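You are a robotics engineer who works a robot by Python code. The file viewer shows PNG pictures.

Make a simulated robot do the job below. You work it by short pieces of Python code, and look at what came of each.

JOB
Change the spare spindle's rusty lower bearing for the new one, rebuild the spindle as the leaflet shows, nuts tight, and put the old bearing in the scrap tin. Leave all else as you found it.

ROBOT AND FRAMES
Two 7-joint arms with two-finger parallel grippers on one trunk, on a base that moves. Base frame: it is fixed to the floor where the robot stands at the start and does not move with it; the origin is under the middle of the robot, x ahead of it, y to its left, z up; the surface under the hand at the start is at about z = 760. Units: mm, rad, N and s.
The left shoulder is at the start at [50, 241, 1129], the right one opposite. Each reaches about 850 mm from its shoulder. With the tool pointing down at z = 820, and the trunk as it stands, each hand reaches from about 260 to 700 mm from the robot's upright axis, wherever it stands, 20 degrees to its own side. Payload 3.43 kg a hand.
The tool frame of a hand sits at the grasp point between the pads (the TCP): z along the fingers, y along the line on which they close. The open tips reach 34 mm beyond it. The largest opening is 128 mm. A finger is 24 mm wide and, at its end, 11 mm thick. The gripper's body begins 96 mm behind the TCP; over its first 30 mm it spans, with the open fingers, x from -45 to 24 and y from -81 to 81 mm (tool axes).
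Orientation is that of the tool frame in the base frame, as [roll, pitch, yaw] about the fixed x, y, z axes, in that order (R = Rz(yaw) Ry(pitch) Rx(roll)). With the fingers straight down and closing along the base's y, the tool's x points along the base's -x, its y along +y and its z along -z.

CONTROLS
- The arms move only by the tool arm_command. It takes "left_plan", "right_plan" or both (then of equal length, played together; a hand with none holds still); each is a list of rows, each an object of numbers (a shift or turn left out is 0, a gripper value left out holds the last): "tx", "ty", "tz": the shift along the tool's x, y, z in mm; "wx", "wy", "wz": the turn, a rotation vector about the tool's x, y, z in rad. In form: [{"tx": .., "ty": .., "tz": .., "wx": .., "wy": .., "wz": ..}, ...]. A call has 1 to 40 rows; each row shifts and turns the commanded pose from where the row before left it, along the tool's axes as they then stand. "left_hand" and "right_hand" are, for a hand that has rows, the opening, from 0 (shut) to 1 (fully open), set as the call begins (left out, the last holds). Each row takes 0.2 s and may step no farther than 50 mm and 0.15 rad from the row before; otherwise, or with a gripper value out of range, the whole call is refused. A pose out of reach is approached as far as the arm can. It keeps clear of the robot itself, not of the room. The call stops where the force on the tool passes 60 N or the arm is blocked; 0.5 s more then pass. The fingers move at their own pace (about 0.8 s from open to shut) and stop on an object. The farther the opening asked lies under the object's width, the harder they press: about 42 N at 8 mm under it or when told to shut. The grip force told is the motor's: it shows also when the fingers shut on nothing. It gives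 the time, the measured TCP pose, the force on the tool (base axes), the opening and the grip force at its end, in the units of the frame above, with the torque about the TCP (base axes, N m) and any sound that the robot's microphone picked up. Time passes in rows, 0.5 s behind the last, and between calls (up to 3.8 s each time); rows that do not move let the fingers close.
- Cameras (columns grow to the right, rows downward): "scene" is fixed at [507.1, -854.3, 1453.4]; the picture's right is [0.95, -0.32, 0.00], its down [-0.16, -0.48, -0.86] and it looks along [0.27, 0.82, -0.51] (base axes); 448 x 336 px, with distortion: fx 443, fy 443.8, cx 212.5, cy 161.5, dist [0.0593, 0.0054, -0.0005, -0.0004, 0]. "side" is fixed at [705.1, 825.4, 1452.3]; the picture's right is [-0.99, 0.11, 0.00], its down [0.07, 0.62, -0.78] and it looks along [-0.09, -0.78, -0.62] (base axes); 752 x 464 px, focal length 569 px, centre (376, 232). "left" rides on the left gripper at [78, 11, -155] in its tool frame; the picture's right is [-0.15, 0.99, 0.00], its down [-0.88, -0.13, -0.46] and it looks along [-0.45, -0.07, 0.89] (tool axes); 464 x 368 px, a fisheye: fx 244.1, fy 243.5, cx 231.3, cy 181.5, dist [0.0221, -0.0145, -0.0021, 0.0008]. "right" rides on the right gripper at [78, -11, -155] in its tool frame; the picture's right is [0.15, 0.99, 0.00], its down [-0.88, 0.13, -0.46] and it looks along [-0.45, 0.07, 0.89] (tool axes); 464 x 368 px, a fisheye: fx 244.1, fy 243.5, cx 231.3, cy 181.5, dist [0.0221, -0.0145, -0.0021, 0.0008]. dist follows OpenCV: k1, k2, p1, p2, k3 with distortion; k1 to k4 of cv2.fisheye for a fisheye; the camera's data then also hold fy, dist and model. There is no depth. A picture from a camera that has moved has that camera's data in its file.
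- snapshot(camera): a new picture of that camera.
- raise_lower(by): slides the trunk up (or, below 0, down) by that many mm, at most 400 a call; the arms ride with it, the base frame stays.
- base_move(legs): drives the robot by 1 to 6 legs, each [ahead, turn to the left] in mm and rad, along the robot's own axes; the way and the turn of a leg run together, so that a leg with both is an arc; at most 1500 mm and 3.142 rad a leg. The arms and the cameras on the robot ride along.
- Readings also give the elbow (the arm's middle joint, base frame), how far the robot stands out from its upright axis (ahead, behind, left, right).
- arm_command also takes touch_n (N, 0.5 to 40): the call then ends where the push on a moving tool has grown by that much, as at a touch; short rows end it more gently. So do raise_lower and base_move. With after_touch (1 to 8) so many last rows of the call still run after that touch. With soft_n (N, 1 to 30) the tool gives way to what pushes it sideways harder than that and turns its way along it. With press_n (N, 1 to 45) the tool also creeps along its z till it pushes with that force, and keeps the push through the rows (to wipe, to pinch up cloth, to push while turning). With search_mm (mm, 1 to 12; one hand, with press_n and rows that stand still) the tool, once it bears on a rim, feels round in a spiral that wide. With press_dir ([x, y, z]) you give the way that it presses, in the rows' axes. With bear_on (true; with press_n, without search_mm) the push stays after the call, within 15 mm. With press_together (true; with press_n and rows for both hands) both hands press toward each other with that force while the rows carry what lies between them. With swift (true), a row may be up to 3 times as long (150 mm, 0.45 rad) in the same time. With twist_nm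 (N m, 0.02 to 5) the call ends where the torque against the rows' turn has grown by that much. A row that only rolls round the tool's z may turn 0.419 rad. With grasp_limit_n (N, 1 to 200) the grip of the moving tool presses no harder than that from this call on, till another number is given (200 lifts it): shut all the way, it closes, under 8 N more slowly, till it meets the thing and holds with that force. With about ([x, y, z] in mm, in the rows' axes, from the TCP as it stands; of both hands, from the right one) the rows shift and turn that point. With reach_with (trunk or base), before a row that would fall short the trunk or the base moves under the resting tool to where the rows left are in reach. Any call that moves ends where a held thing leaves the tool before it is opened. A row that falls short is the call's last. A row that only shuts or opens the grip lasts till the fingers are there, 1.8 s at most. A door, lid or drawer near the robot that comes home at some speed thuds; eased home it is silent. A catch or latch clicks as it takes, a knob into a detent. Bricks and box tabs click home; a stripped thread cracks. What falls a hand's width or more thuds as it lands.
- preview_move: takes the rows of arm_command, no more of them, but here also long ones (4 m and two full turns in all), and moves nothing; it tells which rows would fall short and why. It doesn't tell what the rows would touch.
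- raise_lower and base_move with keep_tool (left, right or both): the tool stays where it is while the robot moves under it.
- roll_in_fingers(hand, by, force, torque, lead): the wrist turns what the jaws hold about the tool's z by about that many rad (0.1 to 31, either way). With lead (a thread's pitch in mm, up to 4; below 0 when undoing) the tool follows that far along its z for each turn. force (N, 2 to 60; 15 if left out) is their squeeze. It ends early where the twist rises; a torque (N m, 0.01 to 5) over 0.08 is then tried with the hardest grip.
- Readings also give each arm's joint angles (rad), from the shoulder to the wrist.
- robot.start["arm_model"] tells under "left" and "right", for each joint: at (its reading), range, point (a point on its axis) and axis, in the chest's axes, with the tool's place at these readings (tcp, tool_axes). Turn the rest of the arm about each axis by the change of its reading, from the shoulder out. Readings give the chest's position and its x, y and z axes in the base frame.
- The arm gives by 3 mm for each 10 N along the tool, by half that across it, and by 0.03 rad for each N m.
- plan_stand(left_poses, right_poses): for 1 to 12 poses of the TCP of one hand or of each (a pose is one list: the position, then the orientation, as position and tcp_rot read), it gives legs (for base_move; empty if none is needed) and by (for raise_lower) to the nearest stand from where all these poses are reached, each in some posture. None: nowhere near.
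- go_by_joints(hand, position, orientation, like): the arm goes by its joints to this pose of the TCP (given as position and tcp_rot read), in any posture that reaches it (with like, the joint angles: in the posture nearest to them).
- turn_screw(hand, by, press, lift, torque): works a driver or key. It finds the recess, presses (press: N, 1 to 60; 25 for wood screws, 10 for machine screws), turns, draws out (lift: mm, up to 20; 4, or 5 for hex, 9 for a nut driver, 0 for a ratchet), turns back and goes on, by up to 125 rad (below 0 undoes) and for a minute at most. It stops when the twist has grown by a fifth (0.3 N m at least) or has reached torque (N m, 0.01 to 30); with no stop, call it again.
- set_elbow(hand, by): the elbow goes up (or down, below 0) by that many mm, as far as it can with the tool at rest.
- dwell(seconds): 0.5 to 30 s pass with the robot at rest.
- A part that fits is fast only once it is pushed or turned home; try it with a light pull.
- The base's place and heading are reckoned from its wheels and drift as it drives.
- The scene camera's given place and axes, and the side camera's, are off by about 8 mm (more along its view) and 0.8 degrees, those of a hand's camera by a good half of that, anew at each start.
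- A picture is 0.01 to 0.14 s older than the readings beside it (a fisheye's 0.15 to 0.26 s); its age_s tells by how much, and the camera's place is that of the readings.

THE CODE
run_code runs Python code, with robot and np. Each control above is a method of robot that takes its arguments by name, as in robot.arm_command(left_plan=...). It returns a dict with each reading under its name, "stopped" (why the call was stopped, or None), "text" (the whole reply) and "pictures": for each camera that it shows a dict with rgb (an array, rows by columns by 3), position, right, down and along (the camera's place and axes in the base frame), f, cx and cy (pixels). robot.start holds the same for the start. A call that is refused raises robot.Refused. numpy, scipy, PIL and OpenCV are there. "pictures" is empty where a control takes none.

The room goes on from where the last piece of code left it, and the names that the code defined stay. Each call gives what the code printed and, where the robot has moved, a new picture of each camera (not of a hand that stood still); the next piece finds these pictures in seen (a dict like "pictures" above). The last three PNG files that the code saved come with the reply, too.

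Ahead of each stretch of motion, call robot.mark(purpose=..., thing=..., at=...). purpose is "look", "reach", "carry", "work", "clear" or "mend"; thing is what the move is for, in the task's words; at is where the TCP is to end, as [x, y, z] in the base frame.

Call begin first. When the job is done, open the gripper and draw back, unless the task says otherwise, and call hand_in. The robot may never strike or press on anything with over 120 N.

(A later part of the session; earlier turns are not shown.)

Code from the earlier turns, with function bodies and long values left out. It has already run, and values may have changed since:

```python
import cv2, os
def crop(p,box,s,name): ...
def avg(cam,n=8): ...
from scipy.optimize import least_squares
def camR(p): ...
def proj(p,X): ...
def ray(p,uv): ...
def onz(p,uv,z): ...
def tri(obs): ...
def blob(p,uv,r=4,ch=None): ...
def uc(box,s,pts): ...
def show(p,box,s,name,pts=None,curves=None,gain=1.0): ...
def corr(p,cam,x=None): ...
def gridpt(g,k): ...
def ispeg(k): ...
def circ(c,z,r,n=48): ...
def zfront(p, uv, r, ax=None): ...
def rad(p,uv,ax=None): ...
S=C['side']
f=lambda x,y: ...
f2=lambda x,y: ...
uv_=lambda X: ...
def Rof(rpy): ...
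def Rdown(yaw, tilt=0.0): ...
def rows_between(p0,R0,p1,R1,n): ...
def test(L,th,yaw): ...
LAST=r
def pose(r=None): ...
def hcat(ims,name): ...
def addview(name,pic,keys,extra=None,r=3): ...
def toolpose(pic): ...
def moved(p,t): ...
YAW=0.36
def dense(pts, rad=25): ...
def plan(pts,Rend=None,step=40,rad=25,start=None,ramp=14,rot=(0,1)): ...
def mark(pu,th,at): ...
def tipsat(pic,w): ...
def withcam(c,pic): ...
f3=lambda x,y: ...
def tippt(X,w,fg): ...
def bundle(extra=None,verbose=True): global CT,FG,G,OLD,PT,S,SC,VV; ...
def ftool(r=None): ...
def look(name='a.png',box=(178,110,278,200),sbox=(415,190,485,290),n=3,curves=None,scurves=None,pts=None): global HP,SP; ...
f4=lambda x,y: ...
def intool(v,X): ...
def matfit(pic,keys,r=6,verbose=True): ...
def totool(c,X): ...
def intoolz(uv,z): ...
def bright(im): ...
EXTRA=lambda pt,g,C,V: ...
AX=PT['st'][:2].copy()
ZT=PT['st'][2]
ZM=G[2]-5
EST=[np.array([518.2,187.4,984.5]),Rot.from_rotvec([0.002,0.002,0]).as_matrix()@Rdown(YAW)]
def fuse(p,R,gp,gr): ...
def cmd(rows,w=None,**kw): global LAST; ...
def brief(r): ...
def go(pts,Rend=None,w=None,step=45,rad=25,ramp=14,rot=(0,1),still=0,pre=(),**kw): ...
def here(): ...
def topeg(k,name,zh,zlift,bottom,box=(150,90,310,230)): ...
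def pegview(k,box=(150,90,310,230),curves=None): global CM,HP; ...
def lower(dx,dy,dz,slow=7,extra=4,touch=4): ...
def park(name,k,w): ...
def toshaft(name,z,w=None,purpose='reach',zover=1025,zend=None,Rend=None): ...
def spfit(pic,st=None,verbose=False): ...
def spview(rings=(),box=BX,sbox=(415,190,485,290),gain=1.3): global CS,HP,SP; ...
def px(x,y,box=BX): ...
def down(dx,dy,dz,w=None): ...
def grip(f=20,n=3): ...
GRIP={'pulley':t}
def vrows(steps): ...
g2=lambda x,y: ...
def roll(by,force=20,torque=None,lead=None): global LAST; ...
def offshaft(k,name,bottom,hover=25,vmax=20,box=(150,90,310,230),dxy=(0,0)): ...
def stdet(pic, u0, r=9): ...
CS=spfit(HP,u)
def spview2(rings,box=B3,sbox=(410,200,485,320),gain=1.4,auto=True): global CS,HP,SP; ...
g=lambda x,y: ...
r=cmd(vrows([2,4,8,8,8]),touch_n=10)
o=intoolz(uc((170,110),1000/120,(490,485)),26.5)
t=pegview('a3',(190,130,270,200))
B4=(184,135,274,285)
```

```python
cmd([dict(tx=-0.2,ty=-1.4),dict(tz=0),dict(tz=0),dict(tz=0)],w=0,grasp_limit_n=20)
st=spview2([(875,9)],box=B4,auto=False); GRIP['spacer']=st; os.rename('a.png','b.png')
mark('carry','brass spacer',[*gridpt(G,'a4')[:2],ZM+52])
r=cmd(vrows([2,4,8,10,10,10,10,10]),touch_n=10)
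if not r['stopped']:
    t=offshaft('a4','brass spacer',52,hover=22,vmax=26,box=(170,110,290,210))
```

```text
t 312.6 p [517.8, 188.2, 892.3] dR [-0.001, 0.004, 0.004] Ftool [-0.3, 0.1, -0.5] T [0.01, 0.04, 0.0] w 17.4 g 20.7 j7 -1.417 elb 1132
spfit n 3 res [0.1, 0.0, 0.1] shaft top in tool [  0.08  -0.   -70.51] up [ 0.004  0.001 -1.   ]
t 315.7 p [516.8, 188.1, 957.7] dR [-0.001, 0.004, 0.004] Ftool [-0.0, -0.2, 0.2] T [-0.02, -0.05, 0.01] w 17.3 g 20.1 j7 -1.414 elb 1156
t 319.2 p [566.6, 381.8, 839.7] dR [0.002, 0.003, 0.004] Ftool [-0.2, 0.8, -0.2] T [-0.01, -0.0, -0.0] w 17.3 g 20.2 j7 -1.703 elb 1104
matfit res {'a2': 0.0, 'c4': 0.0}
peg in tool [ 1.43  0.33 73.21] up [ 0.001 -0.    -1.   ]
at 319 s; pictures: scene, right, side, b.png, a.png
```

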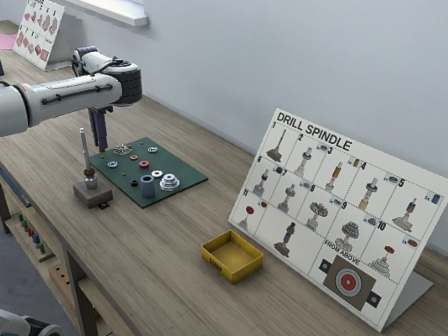

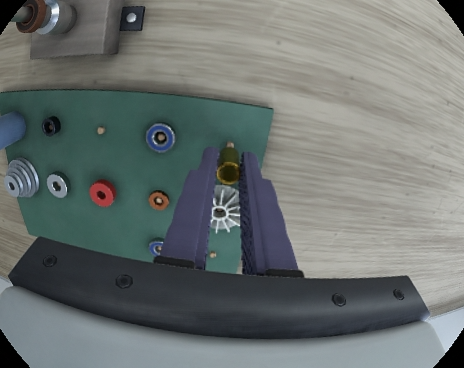

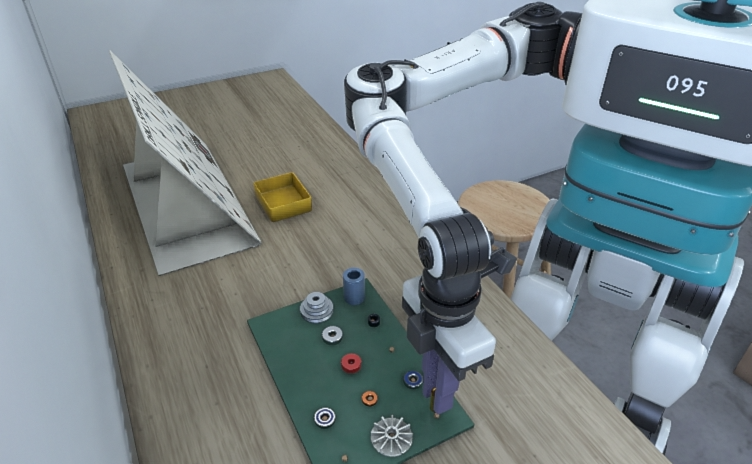

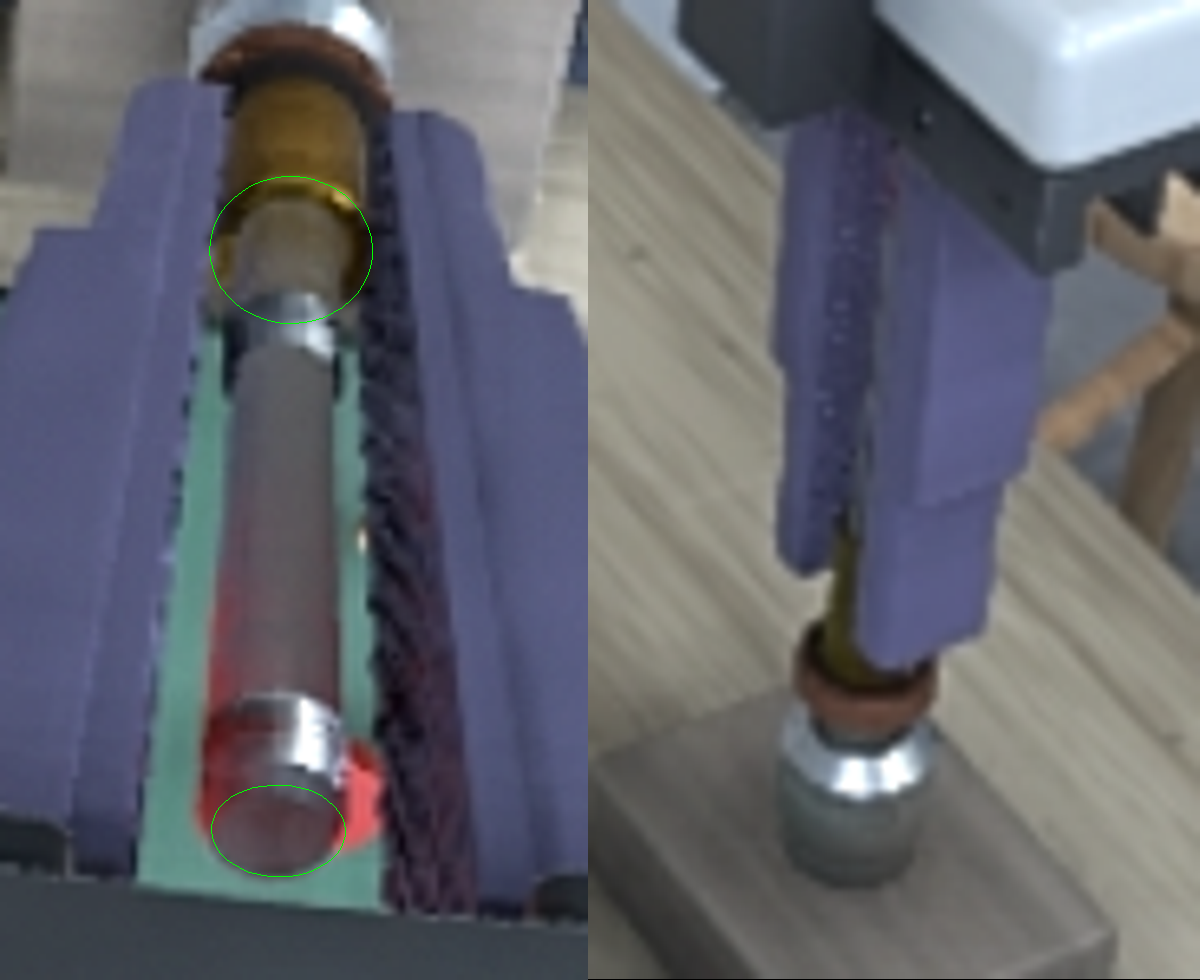

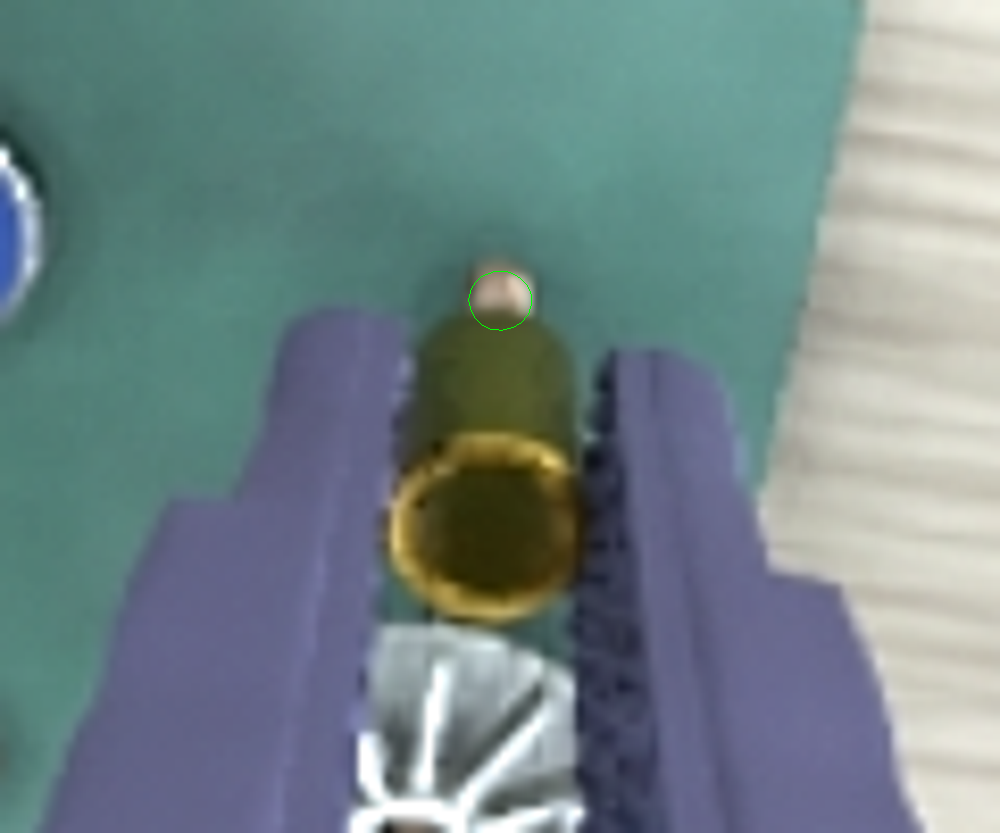

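```python
o=intoolz(uc((170,110),1000/120,(488,525)),18); pk=intoolz(uc((170,110),1000/120,(503,297)),71.5); print('bore',o.round(2),'peg',pk.round(2))
lower((pk[0]-o[0])*.6,(pk[1]-o[1])*.6,23.5,extra=6)
t=pegview('a4',(190,125,270,200))
```

```text
bore [-0.41 -0.11 18.  ] peg [ 2.5   0.49 71.5 ]
t 321.4 p [563.3, 379.7, 817.7] dR [0.002, 0.003, 0.004] Ftool [0.2, 0.7, -0.3] T [-0.01, 0.02, 0.0] w 17.3 g 19.8 j7 -1.698 elb 1094
    stopped in row 7 (right hand): the force on the tool changed by as much as was asked; the commanded pose now lies on the row's line, as far along as the tool got
matfit res {'a2': 0.0, 'c4': 0.1}
peg in tool [-0.92 -0.94 48.99] up [ 0.001  0.003 -1.   ]
at 321 s; pictures: scene, right, side, a.png
```

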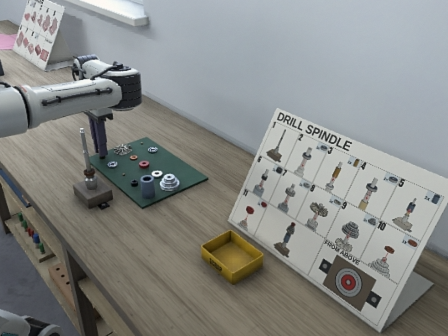

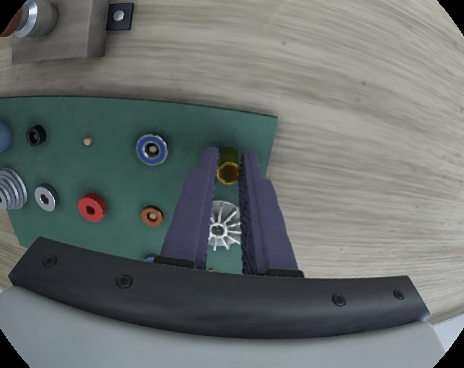

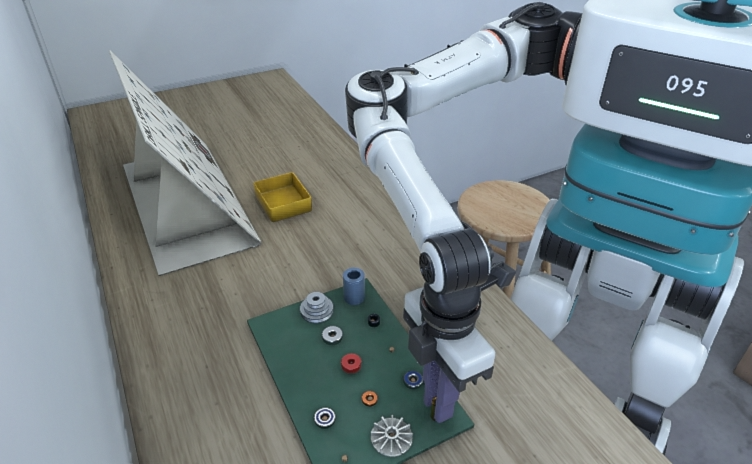

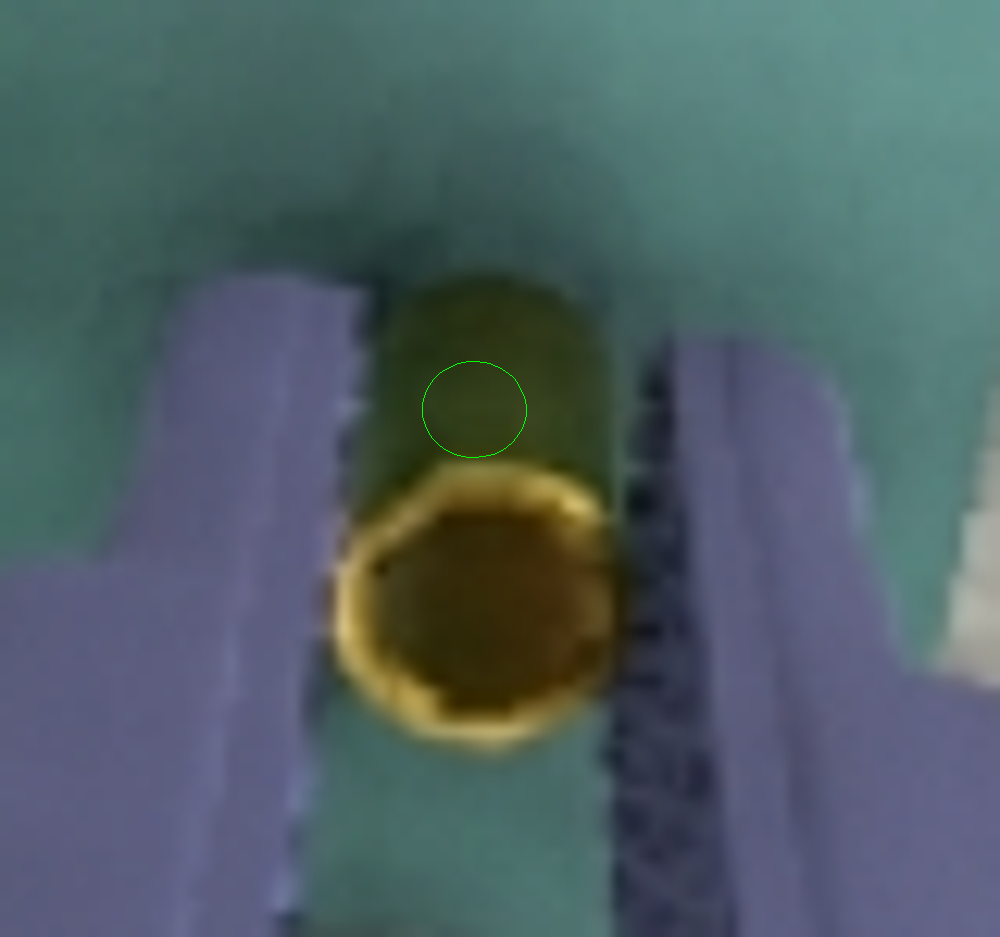

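```python
park('brass spacer','a4',28)
toshaft('rusty lower bearing',884,w=44,zend=871.5)
st=spview2([(841.5,14)],box=(184,125,274,290),auto=False); print(EST[0],toolpose(HP)[0],totool(CS,[*AX,838]))
```

```text
t 321.9 p [563.4, 379.7, 817.7] dR [0.001, 0.005, 0.004] Ftool [-0.7, -0.2, 0.3] T [-0.01, -0.04, 0.02] w 27.8 g 0.1 j7 -1.698 elb 1094
t 325.1 p [516.5, 187.0, 881.6] dR [-0.001, -0.0, -0.002] Ftool [0.2, 0.2, 1.0] T [0.02, -0.02, 0.02] w 43.9 g 0.0 j7 -1.403 elb 1122
spfit n 3 res [0.2, 0.3, 0.1] shaft top in tool [ -1.88   1.19 -79.83] up [-0.002  0.002 -1.   ]
[516.5 187.  881.6] [517.22499021 186.66394942 882.55655626] [-1.62917321  0.91751133 44.43017696]
at 325 s; pictures: scene, right, side, a.png
```

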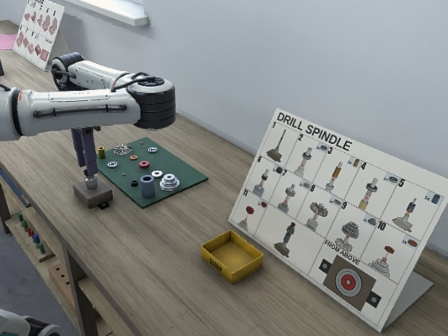

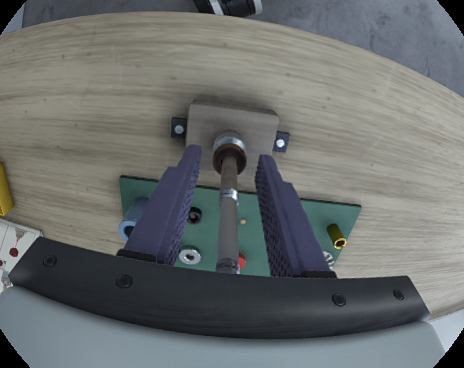

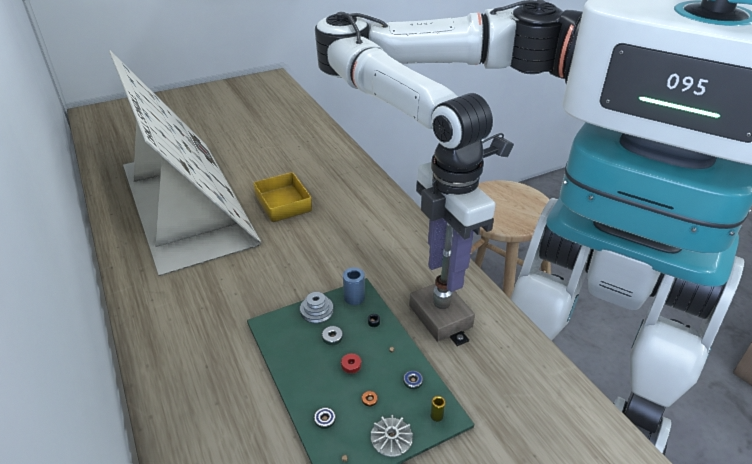

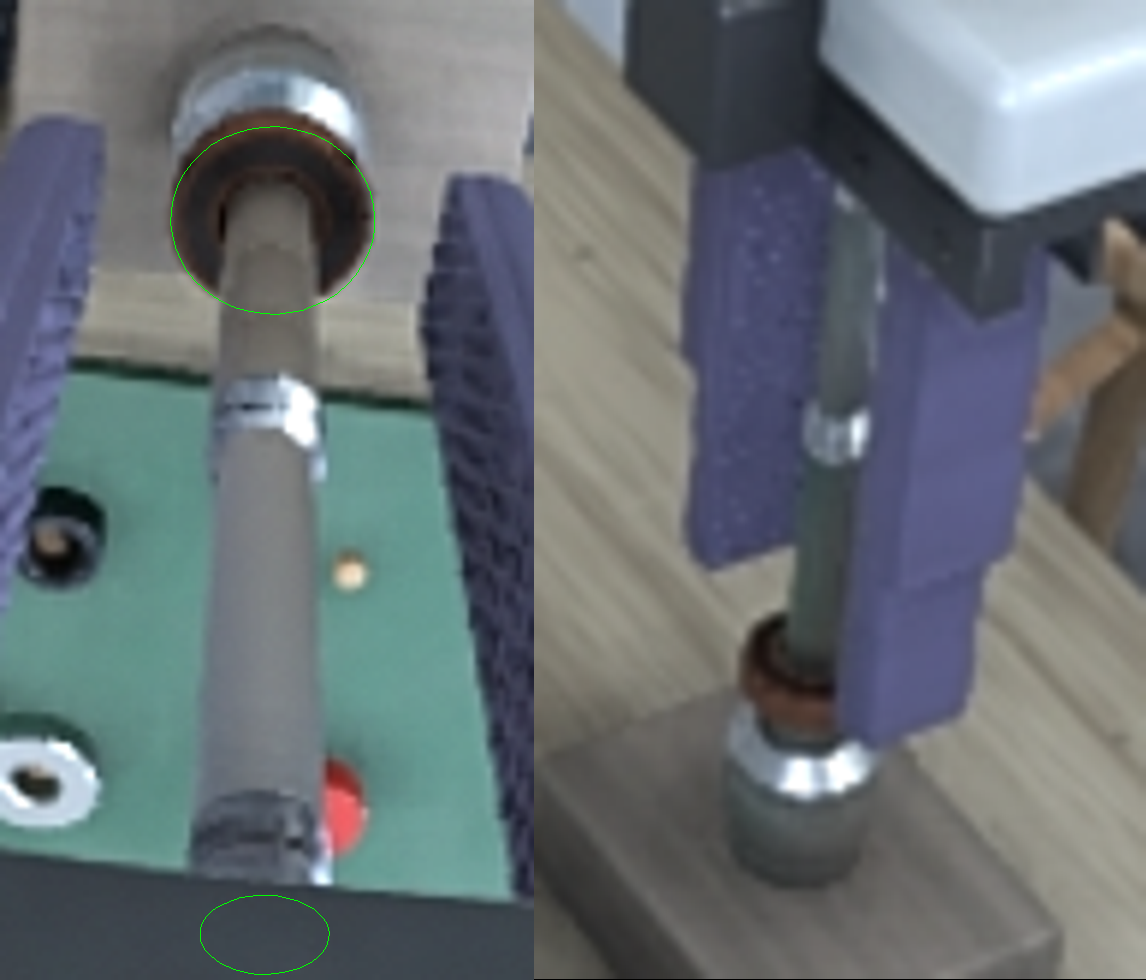

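```python
mark('reach','rusty lower bearing',[*AX,871.3])
r=cmd([dict(tx=-0.9,ty=0.45,tz=5),dict(tz=3.5),dict(tz=2.5)],w=37,touch_n=4)
grip(25,4)
st=spview2([(841.5,14)],box=(184,125,274,290),auto=False); print(EST[0],toolpose(HP)[0],totool(CS,[*AX,838])); GRIP['lb']=st; HLB=HP
```

```text
t 326.5 p [518.4, 189.4, 872.6] dR [-0.001, -0.0, -0.004] Ftool [0.3, -0.5, 0.2] T [-0.01, -0.01, -0.04] w 37.2 g 0.0 j7 -1.405 elb 1120
t 328.1 p [518.4, 189.4, 872.5] dR [-0.001, -0.0, -0.004] Ftool [-0.4, -0.5, 0.9] T [-0.01, -0.0, -0.01] w 26.7 g 22.5 j7 -1.405 elb 1120
spfit n 3 res [0.5, 0.1, 0.2] shaft top in tool [ -0.94   0.65 -90.88] up [-0.001 -0.    -1.   ]
[517.96245478 188.80119405 871.83998079] [518.0186844  186.55405333 871.92993529] [-0.84125304  0.69623813 33.37896289]
at 328 s; pictures: scene, right, side, a.png
```

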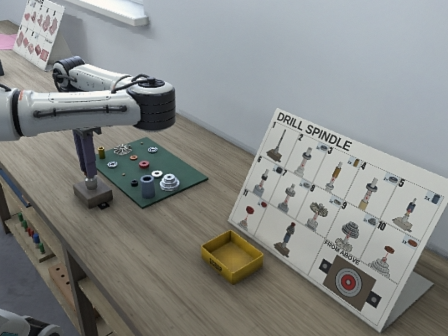

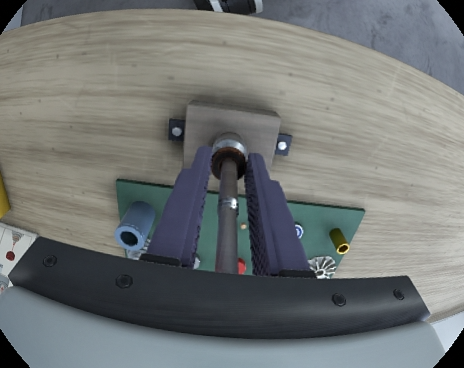

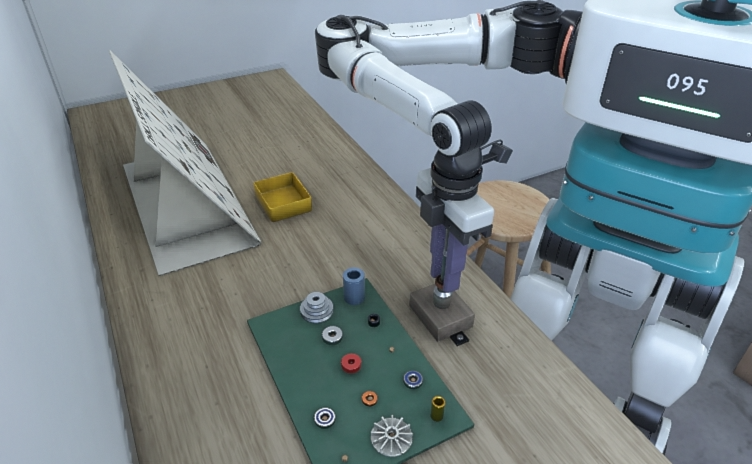

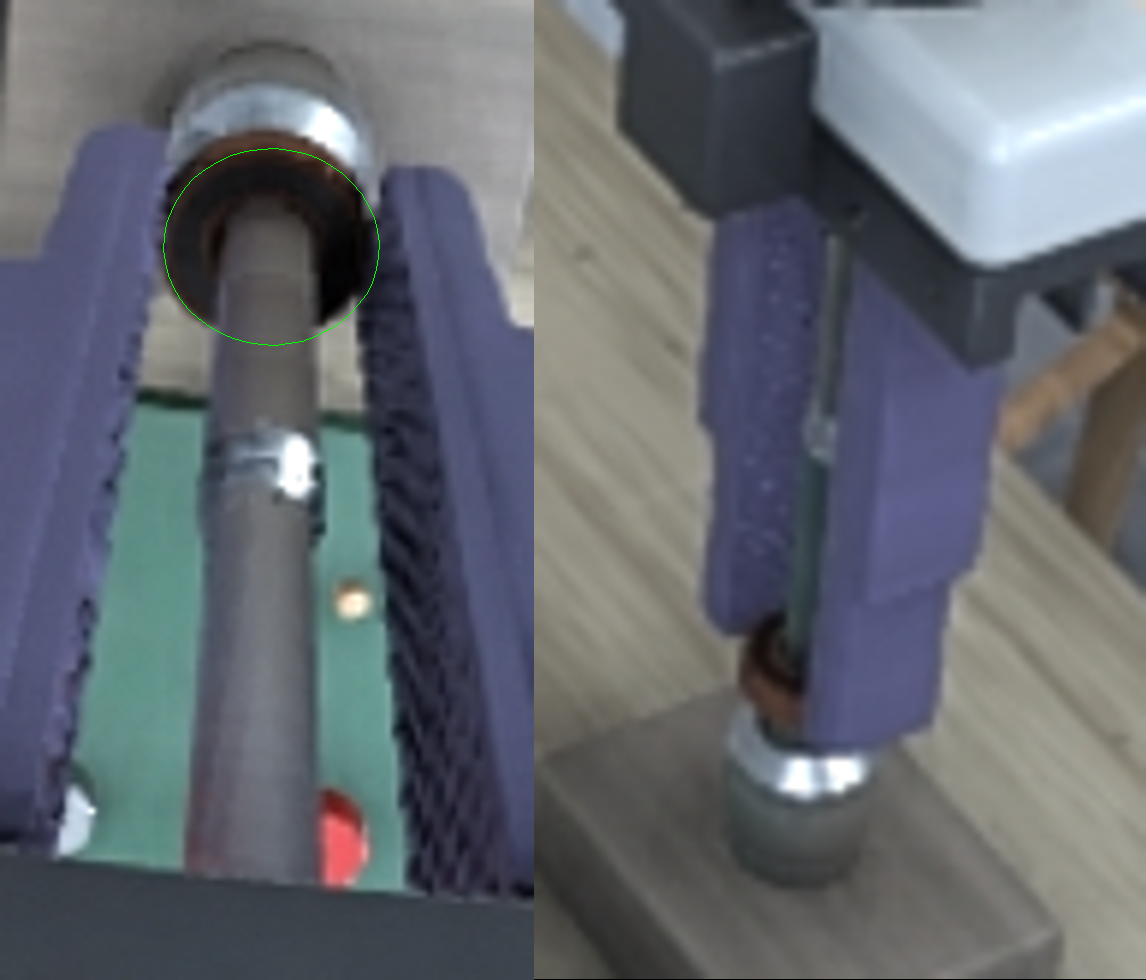

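```python
tc=np.mean([tri([(S,uc((240,160),10,a)),(SC,b)])[0] for a,b in [((140,220),(263,254.5)),((520,122),(232.5,273)),((712,362),(201,246)),((313,488),(230,230))]],0); print('tin',tc.round(1))
mark('carry','rusty lower bearing',[*tc[:2],800])
r=cmd(vrows([2,4,8,10,10,10,10,10,10]),touch_n=12)
if not r['stopped']:
    p=here(); d=ZT+38+3-p[2]; pre=vrows(np.array([.15,.25,.3,.3])*d); p1=p+[0,0,d]
    rows=pre+plan([p1+[0,0,22],[*tc[:2],960],[*tc[:2],838]],Rdown(0.1),45,[16,110],start=(p1,EST[1].copy()),ramp=18,rot=(0.05,0.8))
    print(len(rows),robot.preview_move(right_plan=rows)['text'])
```

```text
tin [ 780.7 -168.4  792.6]
t 331.7 p [518.2, 186.9, 946.4] dR [-0.002, -0.001, -0.002] Ftool [-0.7, -0.5, 0.6] T [0.0, -0.03, 0.02] w 26.6 g 23.0 j7 -1.403 elb 1149
18 every row is in reach
at 332 s; pictures: scene, right, side
```

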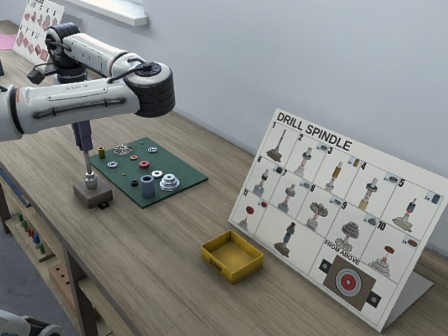

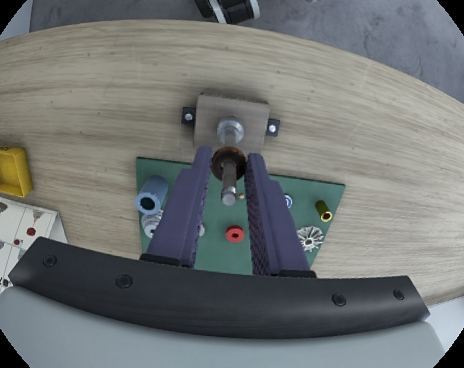

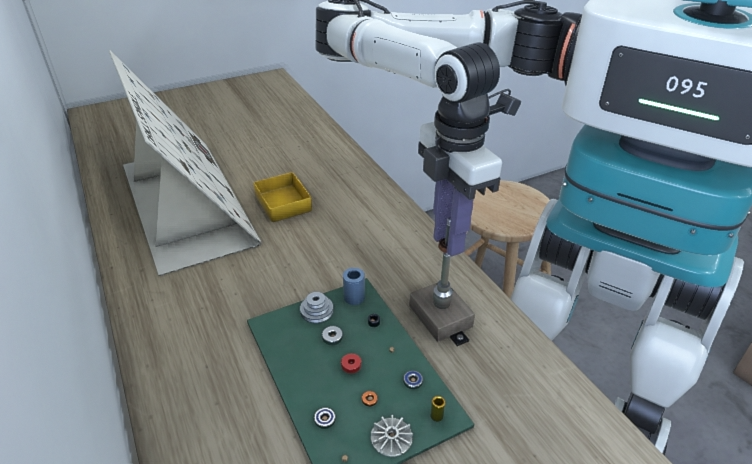

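```python
cmd(rows)
HP=avg('right',4); HT=HP; c=corr(HP,'right')
show(HP,(0,0,464,290),3,'a.png',[proj(c,tc)[0]])
lower(0,0,here()[2]-(762+38),slow=8,extra=6)
```

```text
t 335.7 p [782.2, -169.1, 840.5] dR [0.0, -0.004, -0.262] Ftool [0.9, -0.0, -0.6] T [0.01, 0.02, -0.04] w 26.6 g 23.0 j7 -2.677 elb 1119
t 338.6 p [782.4, -169.2, 800.5] dR [0.0, -0.004, -0.262] Ftool [-0.1, 0.3, -1.3] T [-0.02, 0.01, 0.02] w 27.1 g 23.6 j7 -2.677 elb 1121
    stopped in row 9 (right hand): the force on the tool changed by as much as was asked; the commanded pose now lies on the row's line, as far along as the tool got
at 339 s; pictures: scene, right, side, a.png
```

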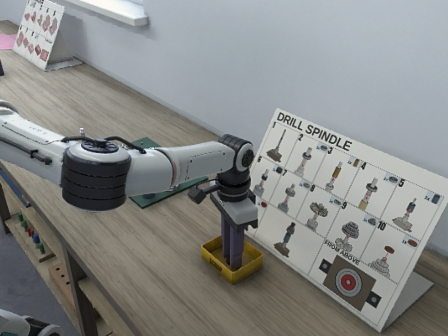

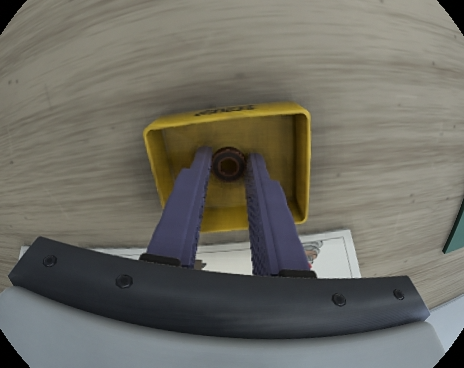

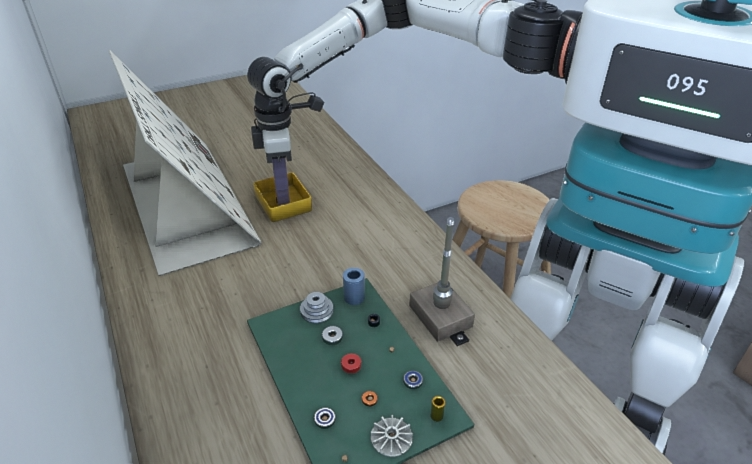

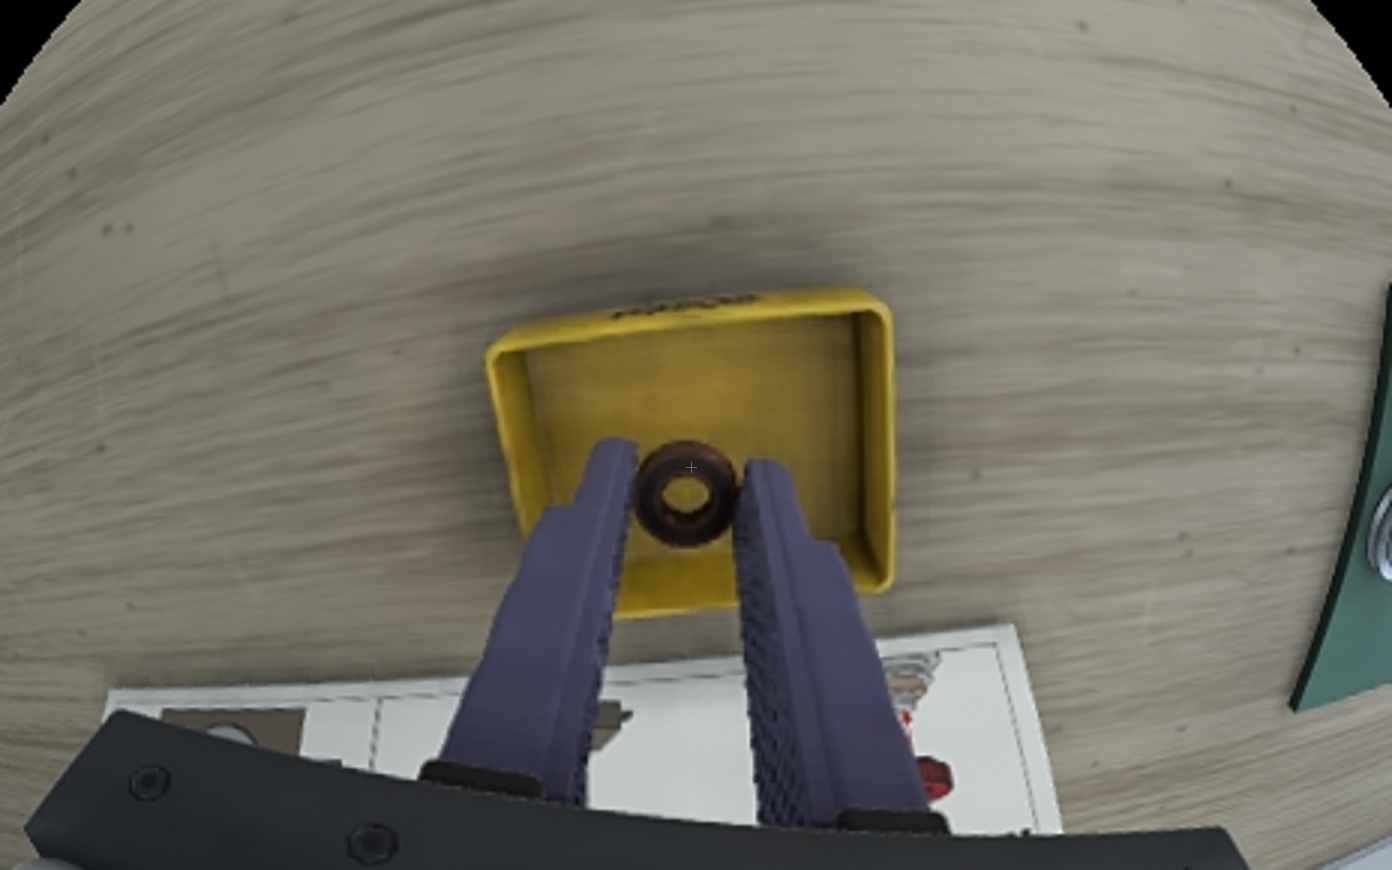

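```python
p=here(); mark('clear','rusty lower bearing',p+[0,0,60]); cmd([dict(tz=0)],w=42)
NB=gridpt(G,'c3'); print(NB,PT['nb'])
mark('reach','new bearing',[*NB[:2],802])
way=[[p[0],p[1],910],[718,78,915],[*NB[:2],900],[*NB[:2],820]]
print(robot.preview_move(right_plan=plan(way,Rdown(YAW),45,[50,80,60],start=(EST[0].copy(),EST[1].copy()),rot=(0.1,0.8)))['text'])
go(way,rad=[50,80,60],rot=(0.1,0.8))
FREE=['a2','c4']
t=pegview('c3',(180,110,280,200),curves=None); print(EST[0],toolpose(HP)[0],LAST['chest position'])
```

```text
t 339.4 p [782.4, -169.2, 800.5] dR [0.0, -0.004, -0.262] Ftool [-0.0, -0.0, -0.4] T [-0.01, 0.01, -0.01] w 42.0 g 0.0 j7 -2.677 elb 1121
[718.06339864 367.71246891 769.84924608] [718.2876298  367.4663912  773.03287928]
every row is in reach
t 343.3 p [714.7, 369.5, 820.2] dR [-0.003, -0.003, -0.002] Ftool [-0.5, 0.4, -0.0] T [-0.04, 0.0, 0.04] w 42.0 g 0.0 j7 -2.21 elb 1097
matfit res {'c4': 0.0}
peg in tool [-2.45 -1.99 51.68] up [-0.002 -0.003 -1.   ]
[714.7 369.5 820.2] [713.83595125 369.05983585 821.32883755] [122.1, 58.2, 1131.9]
at 343 s; pictures: scene, right, side, a.png
```

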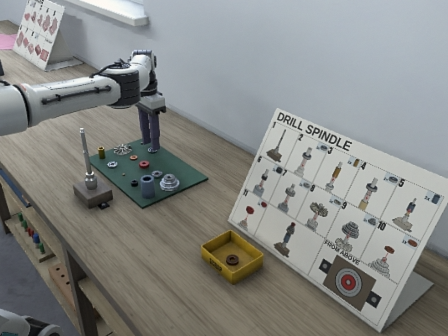

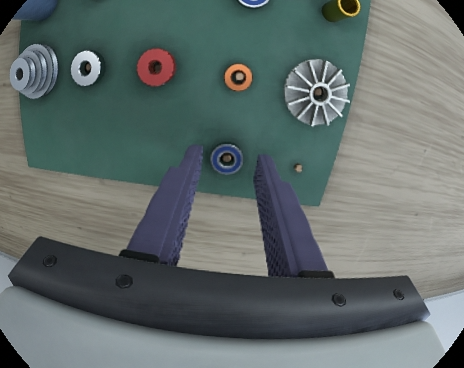

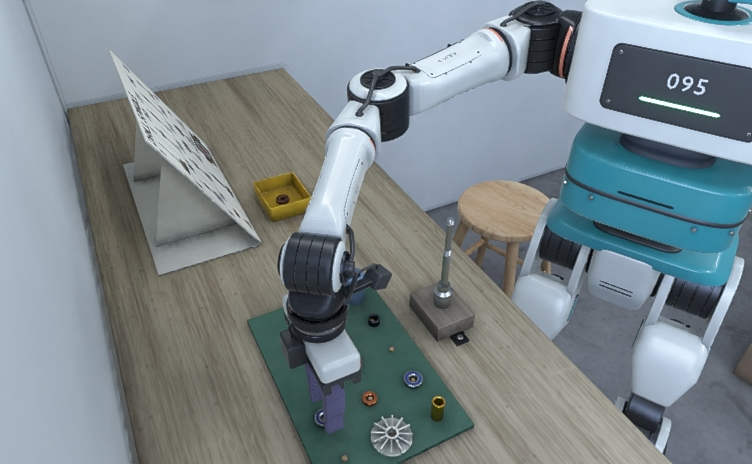

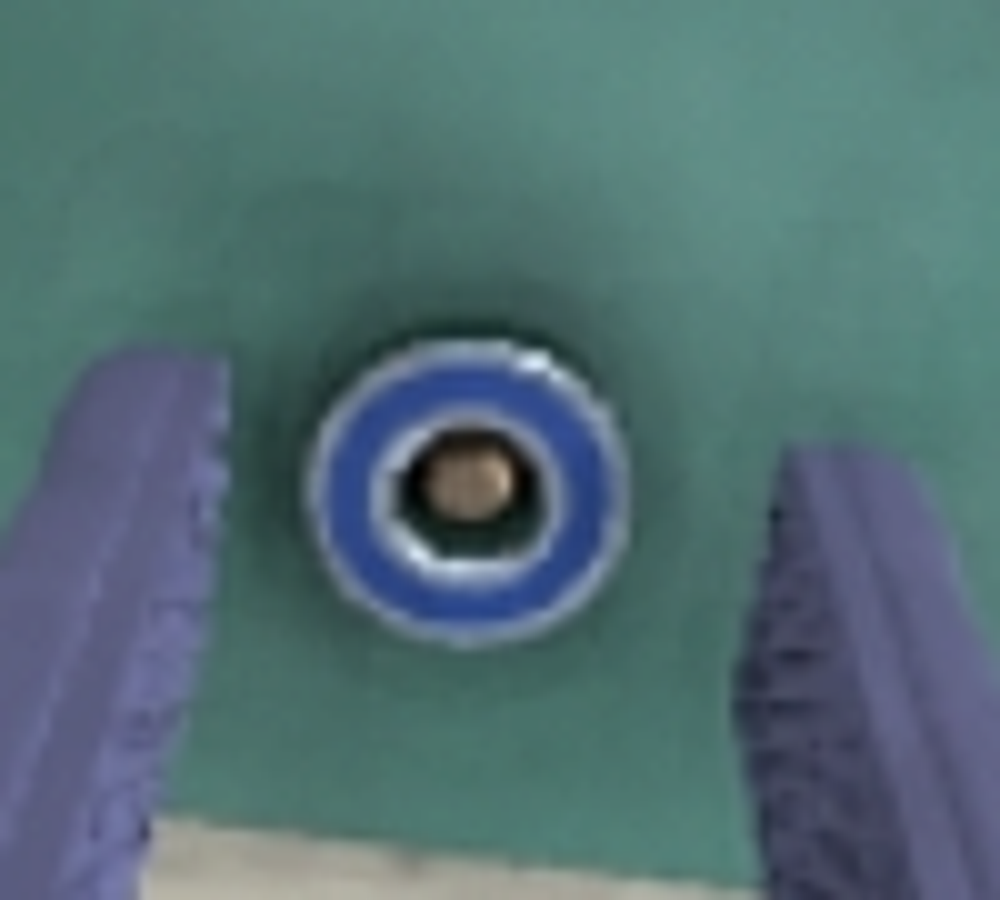

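```python
def ringfit(pic,u0,mask,rad0,z0,rmax=22,fixz=True):
    # outer contour of a coloured ring -> circle in the tool frame
    s=4; x0,y0=int(u0[0])-rmax,int(u0[1])-rmax
    im=cv2.resize(pic['rgb'][y0:y0+2*rmax+1,x0:x0+2*rmax+1].astype(np.float32),None,fx=s,fy=s,interpolation=cv2.INTER_CUBIC)
    m=mask(im).astype(np.uint8); cs,_=cv2.findContours(m,cv2.RETR_EXTERNAL,cv2.CHAIN_APPROX_NONE); c=max(cs,key=cv2.contourArea)[:,0,:]
    uv=(c+0.5)/s-0.5+[x0,y0]; d=ray(CT,uv); X=CT['position']+d*((z0-CT['position'][2])/d[:,2])[:,None]
    f=least_squares(lambda q:np.hypot(X[:,0]-q[0],X[:,1]-q[1])-q[2],[X[:,0].mean(),X[:,1].mean(),rad0],loss='cauchy',f_scale=0.2)
    print('ring',f.x.round(2),'at z',round(z0,1),'rms',np.median(np.abs(f.fun)).round(2)); return f.x
blue=lambda im:(im[...,2]-im[...,0]>38)&(im[...,2]-im[...,1]>26)
q=ringfit(HP,(226,159),blue,12,48.2)
down(q[0]*.65,q[1]*.65,820.8-802.8,w=38)
t=pegview('c3',(180,120,280,210)); print(EST[0],toolpose(HP)[0])
q=ringfit(HP,(228,165),blue,12,29.8)
```

```text
ring [-2.69 -1.63 12.12] at z 48.2 rms 0.06
t 344.1 p [718.2, 368.0, 803.3] dR [-0.003, -0.003, -0.002] Ftool [-0.3, -0.4, 0.1] T [-0.03, -0.0, 0.0] w 38.0 g 0.0 j7 -2.231 elb 1089
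matfit res {'c4': 0.0}
peg in tool [-0.55  2.   32.33] up [-0.003 -0.003 -1.   ]
[717.31450881 368.66827516 802.64088088] [717.23665267 368.53432202 802.81636409]
ring [-1.32  1.02 12.3 ] at z 29.8 rms 0.15
at 344 s; pictures: scene, right, side, a.png
```

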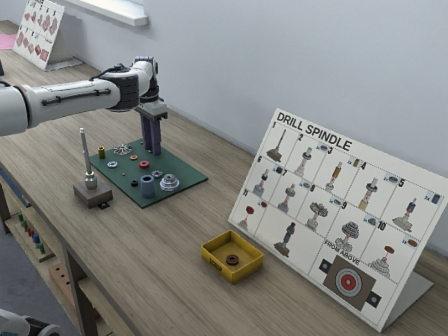

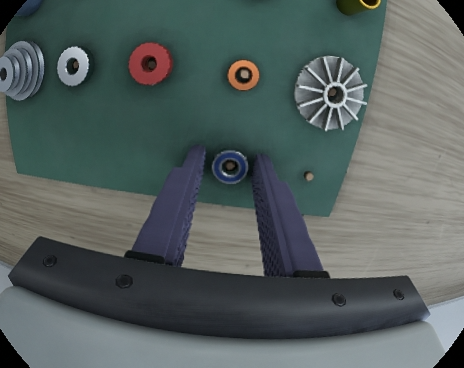

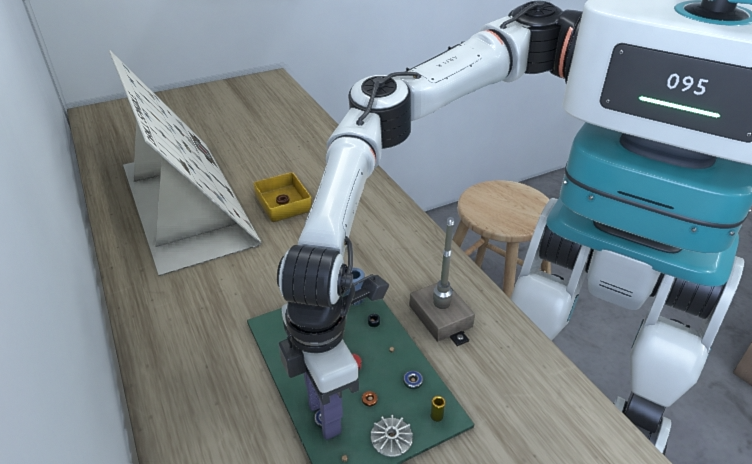

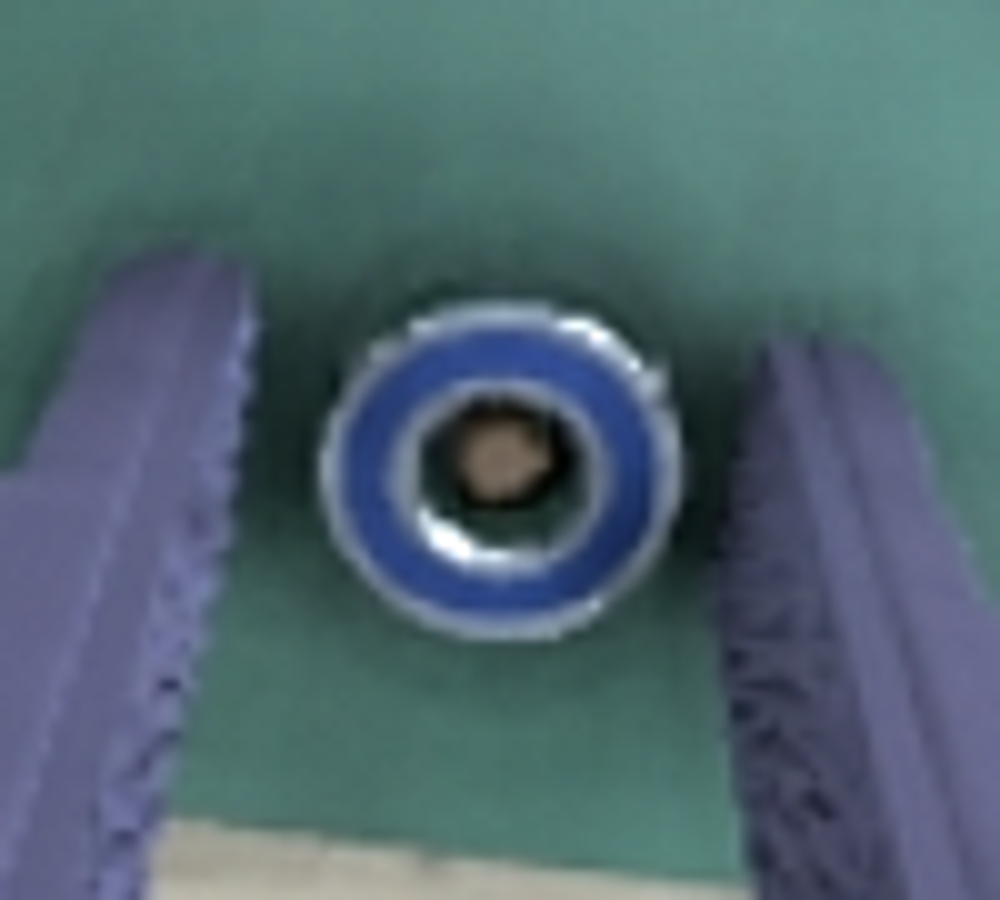

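```python
cmd([dict(tx=-1.1,ty=0.7),dict(tz=0),dict(tz=0),dict(tz=0)],w=0,grasp_limit_n=25)
HP=avg('right',3); q=ringfit(HP,(228,165),blue,12,29.8); OFF=q[:2]
if 25<LAST['right_width']<28.5:
    p=here(); mark('carry','new bearing',[*AX,871.3])
    go([[p[0],p[1],1035],[*AX,1035],[*AX,ZT+37.8+6]],rad=[90,14])
    st=spview2([],box=(189,125,269,205),auto=False); print(EST[0],toolpose(HP)[0]); q=ringfit(HP,(228,165),blue,12,29.8)
```

```text
t 345.1 p [719.1, 369.0, 803.7] dR [-0.003, -0.003, -0.002] Ftool [0.0, 0.5, 0.8] T [0.01, -0.03, 0.02] w 27.0 g 24.4 j7 -2.238 elb 1088
ring [-0.04 -0.03 12.03] at z 29.8 rms 0.54
t 348.4 p [518.2, 187.7, 1005.7] dR [-0.003, -0.003, -0.002] Ftool [0.6, -0.6, 1.1] T [0.04, 0.01, -0.02] w 27.0 g 24.7 j7 -1.412 elb 1183
spfit n 2 res [0.1, 0.1] shaft top in tool [-0.33  0.69 44.37] up [-0.001 -0.003 -1.   ]
[ 518.28729059  188.1618254  1005.91532446] [ 518.73490011  187.31285707 1006.69298287]
ring [-0.43  0.14 11.61] at z 29.8 rms 0.37
at 348 s; pictures: scene, right, side, a.png
```

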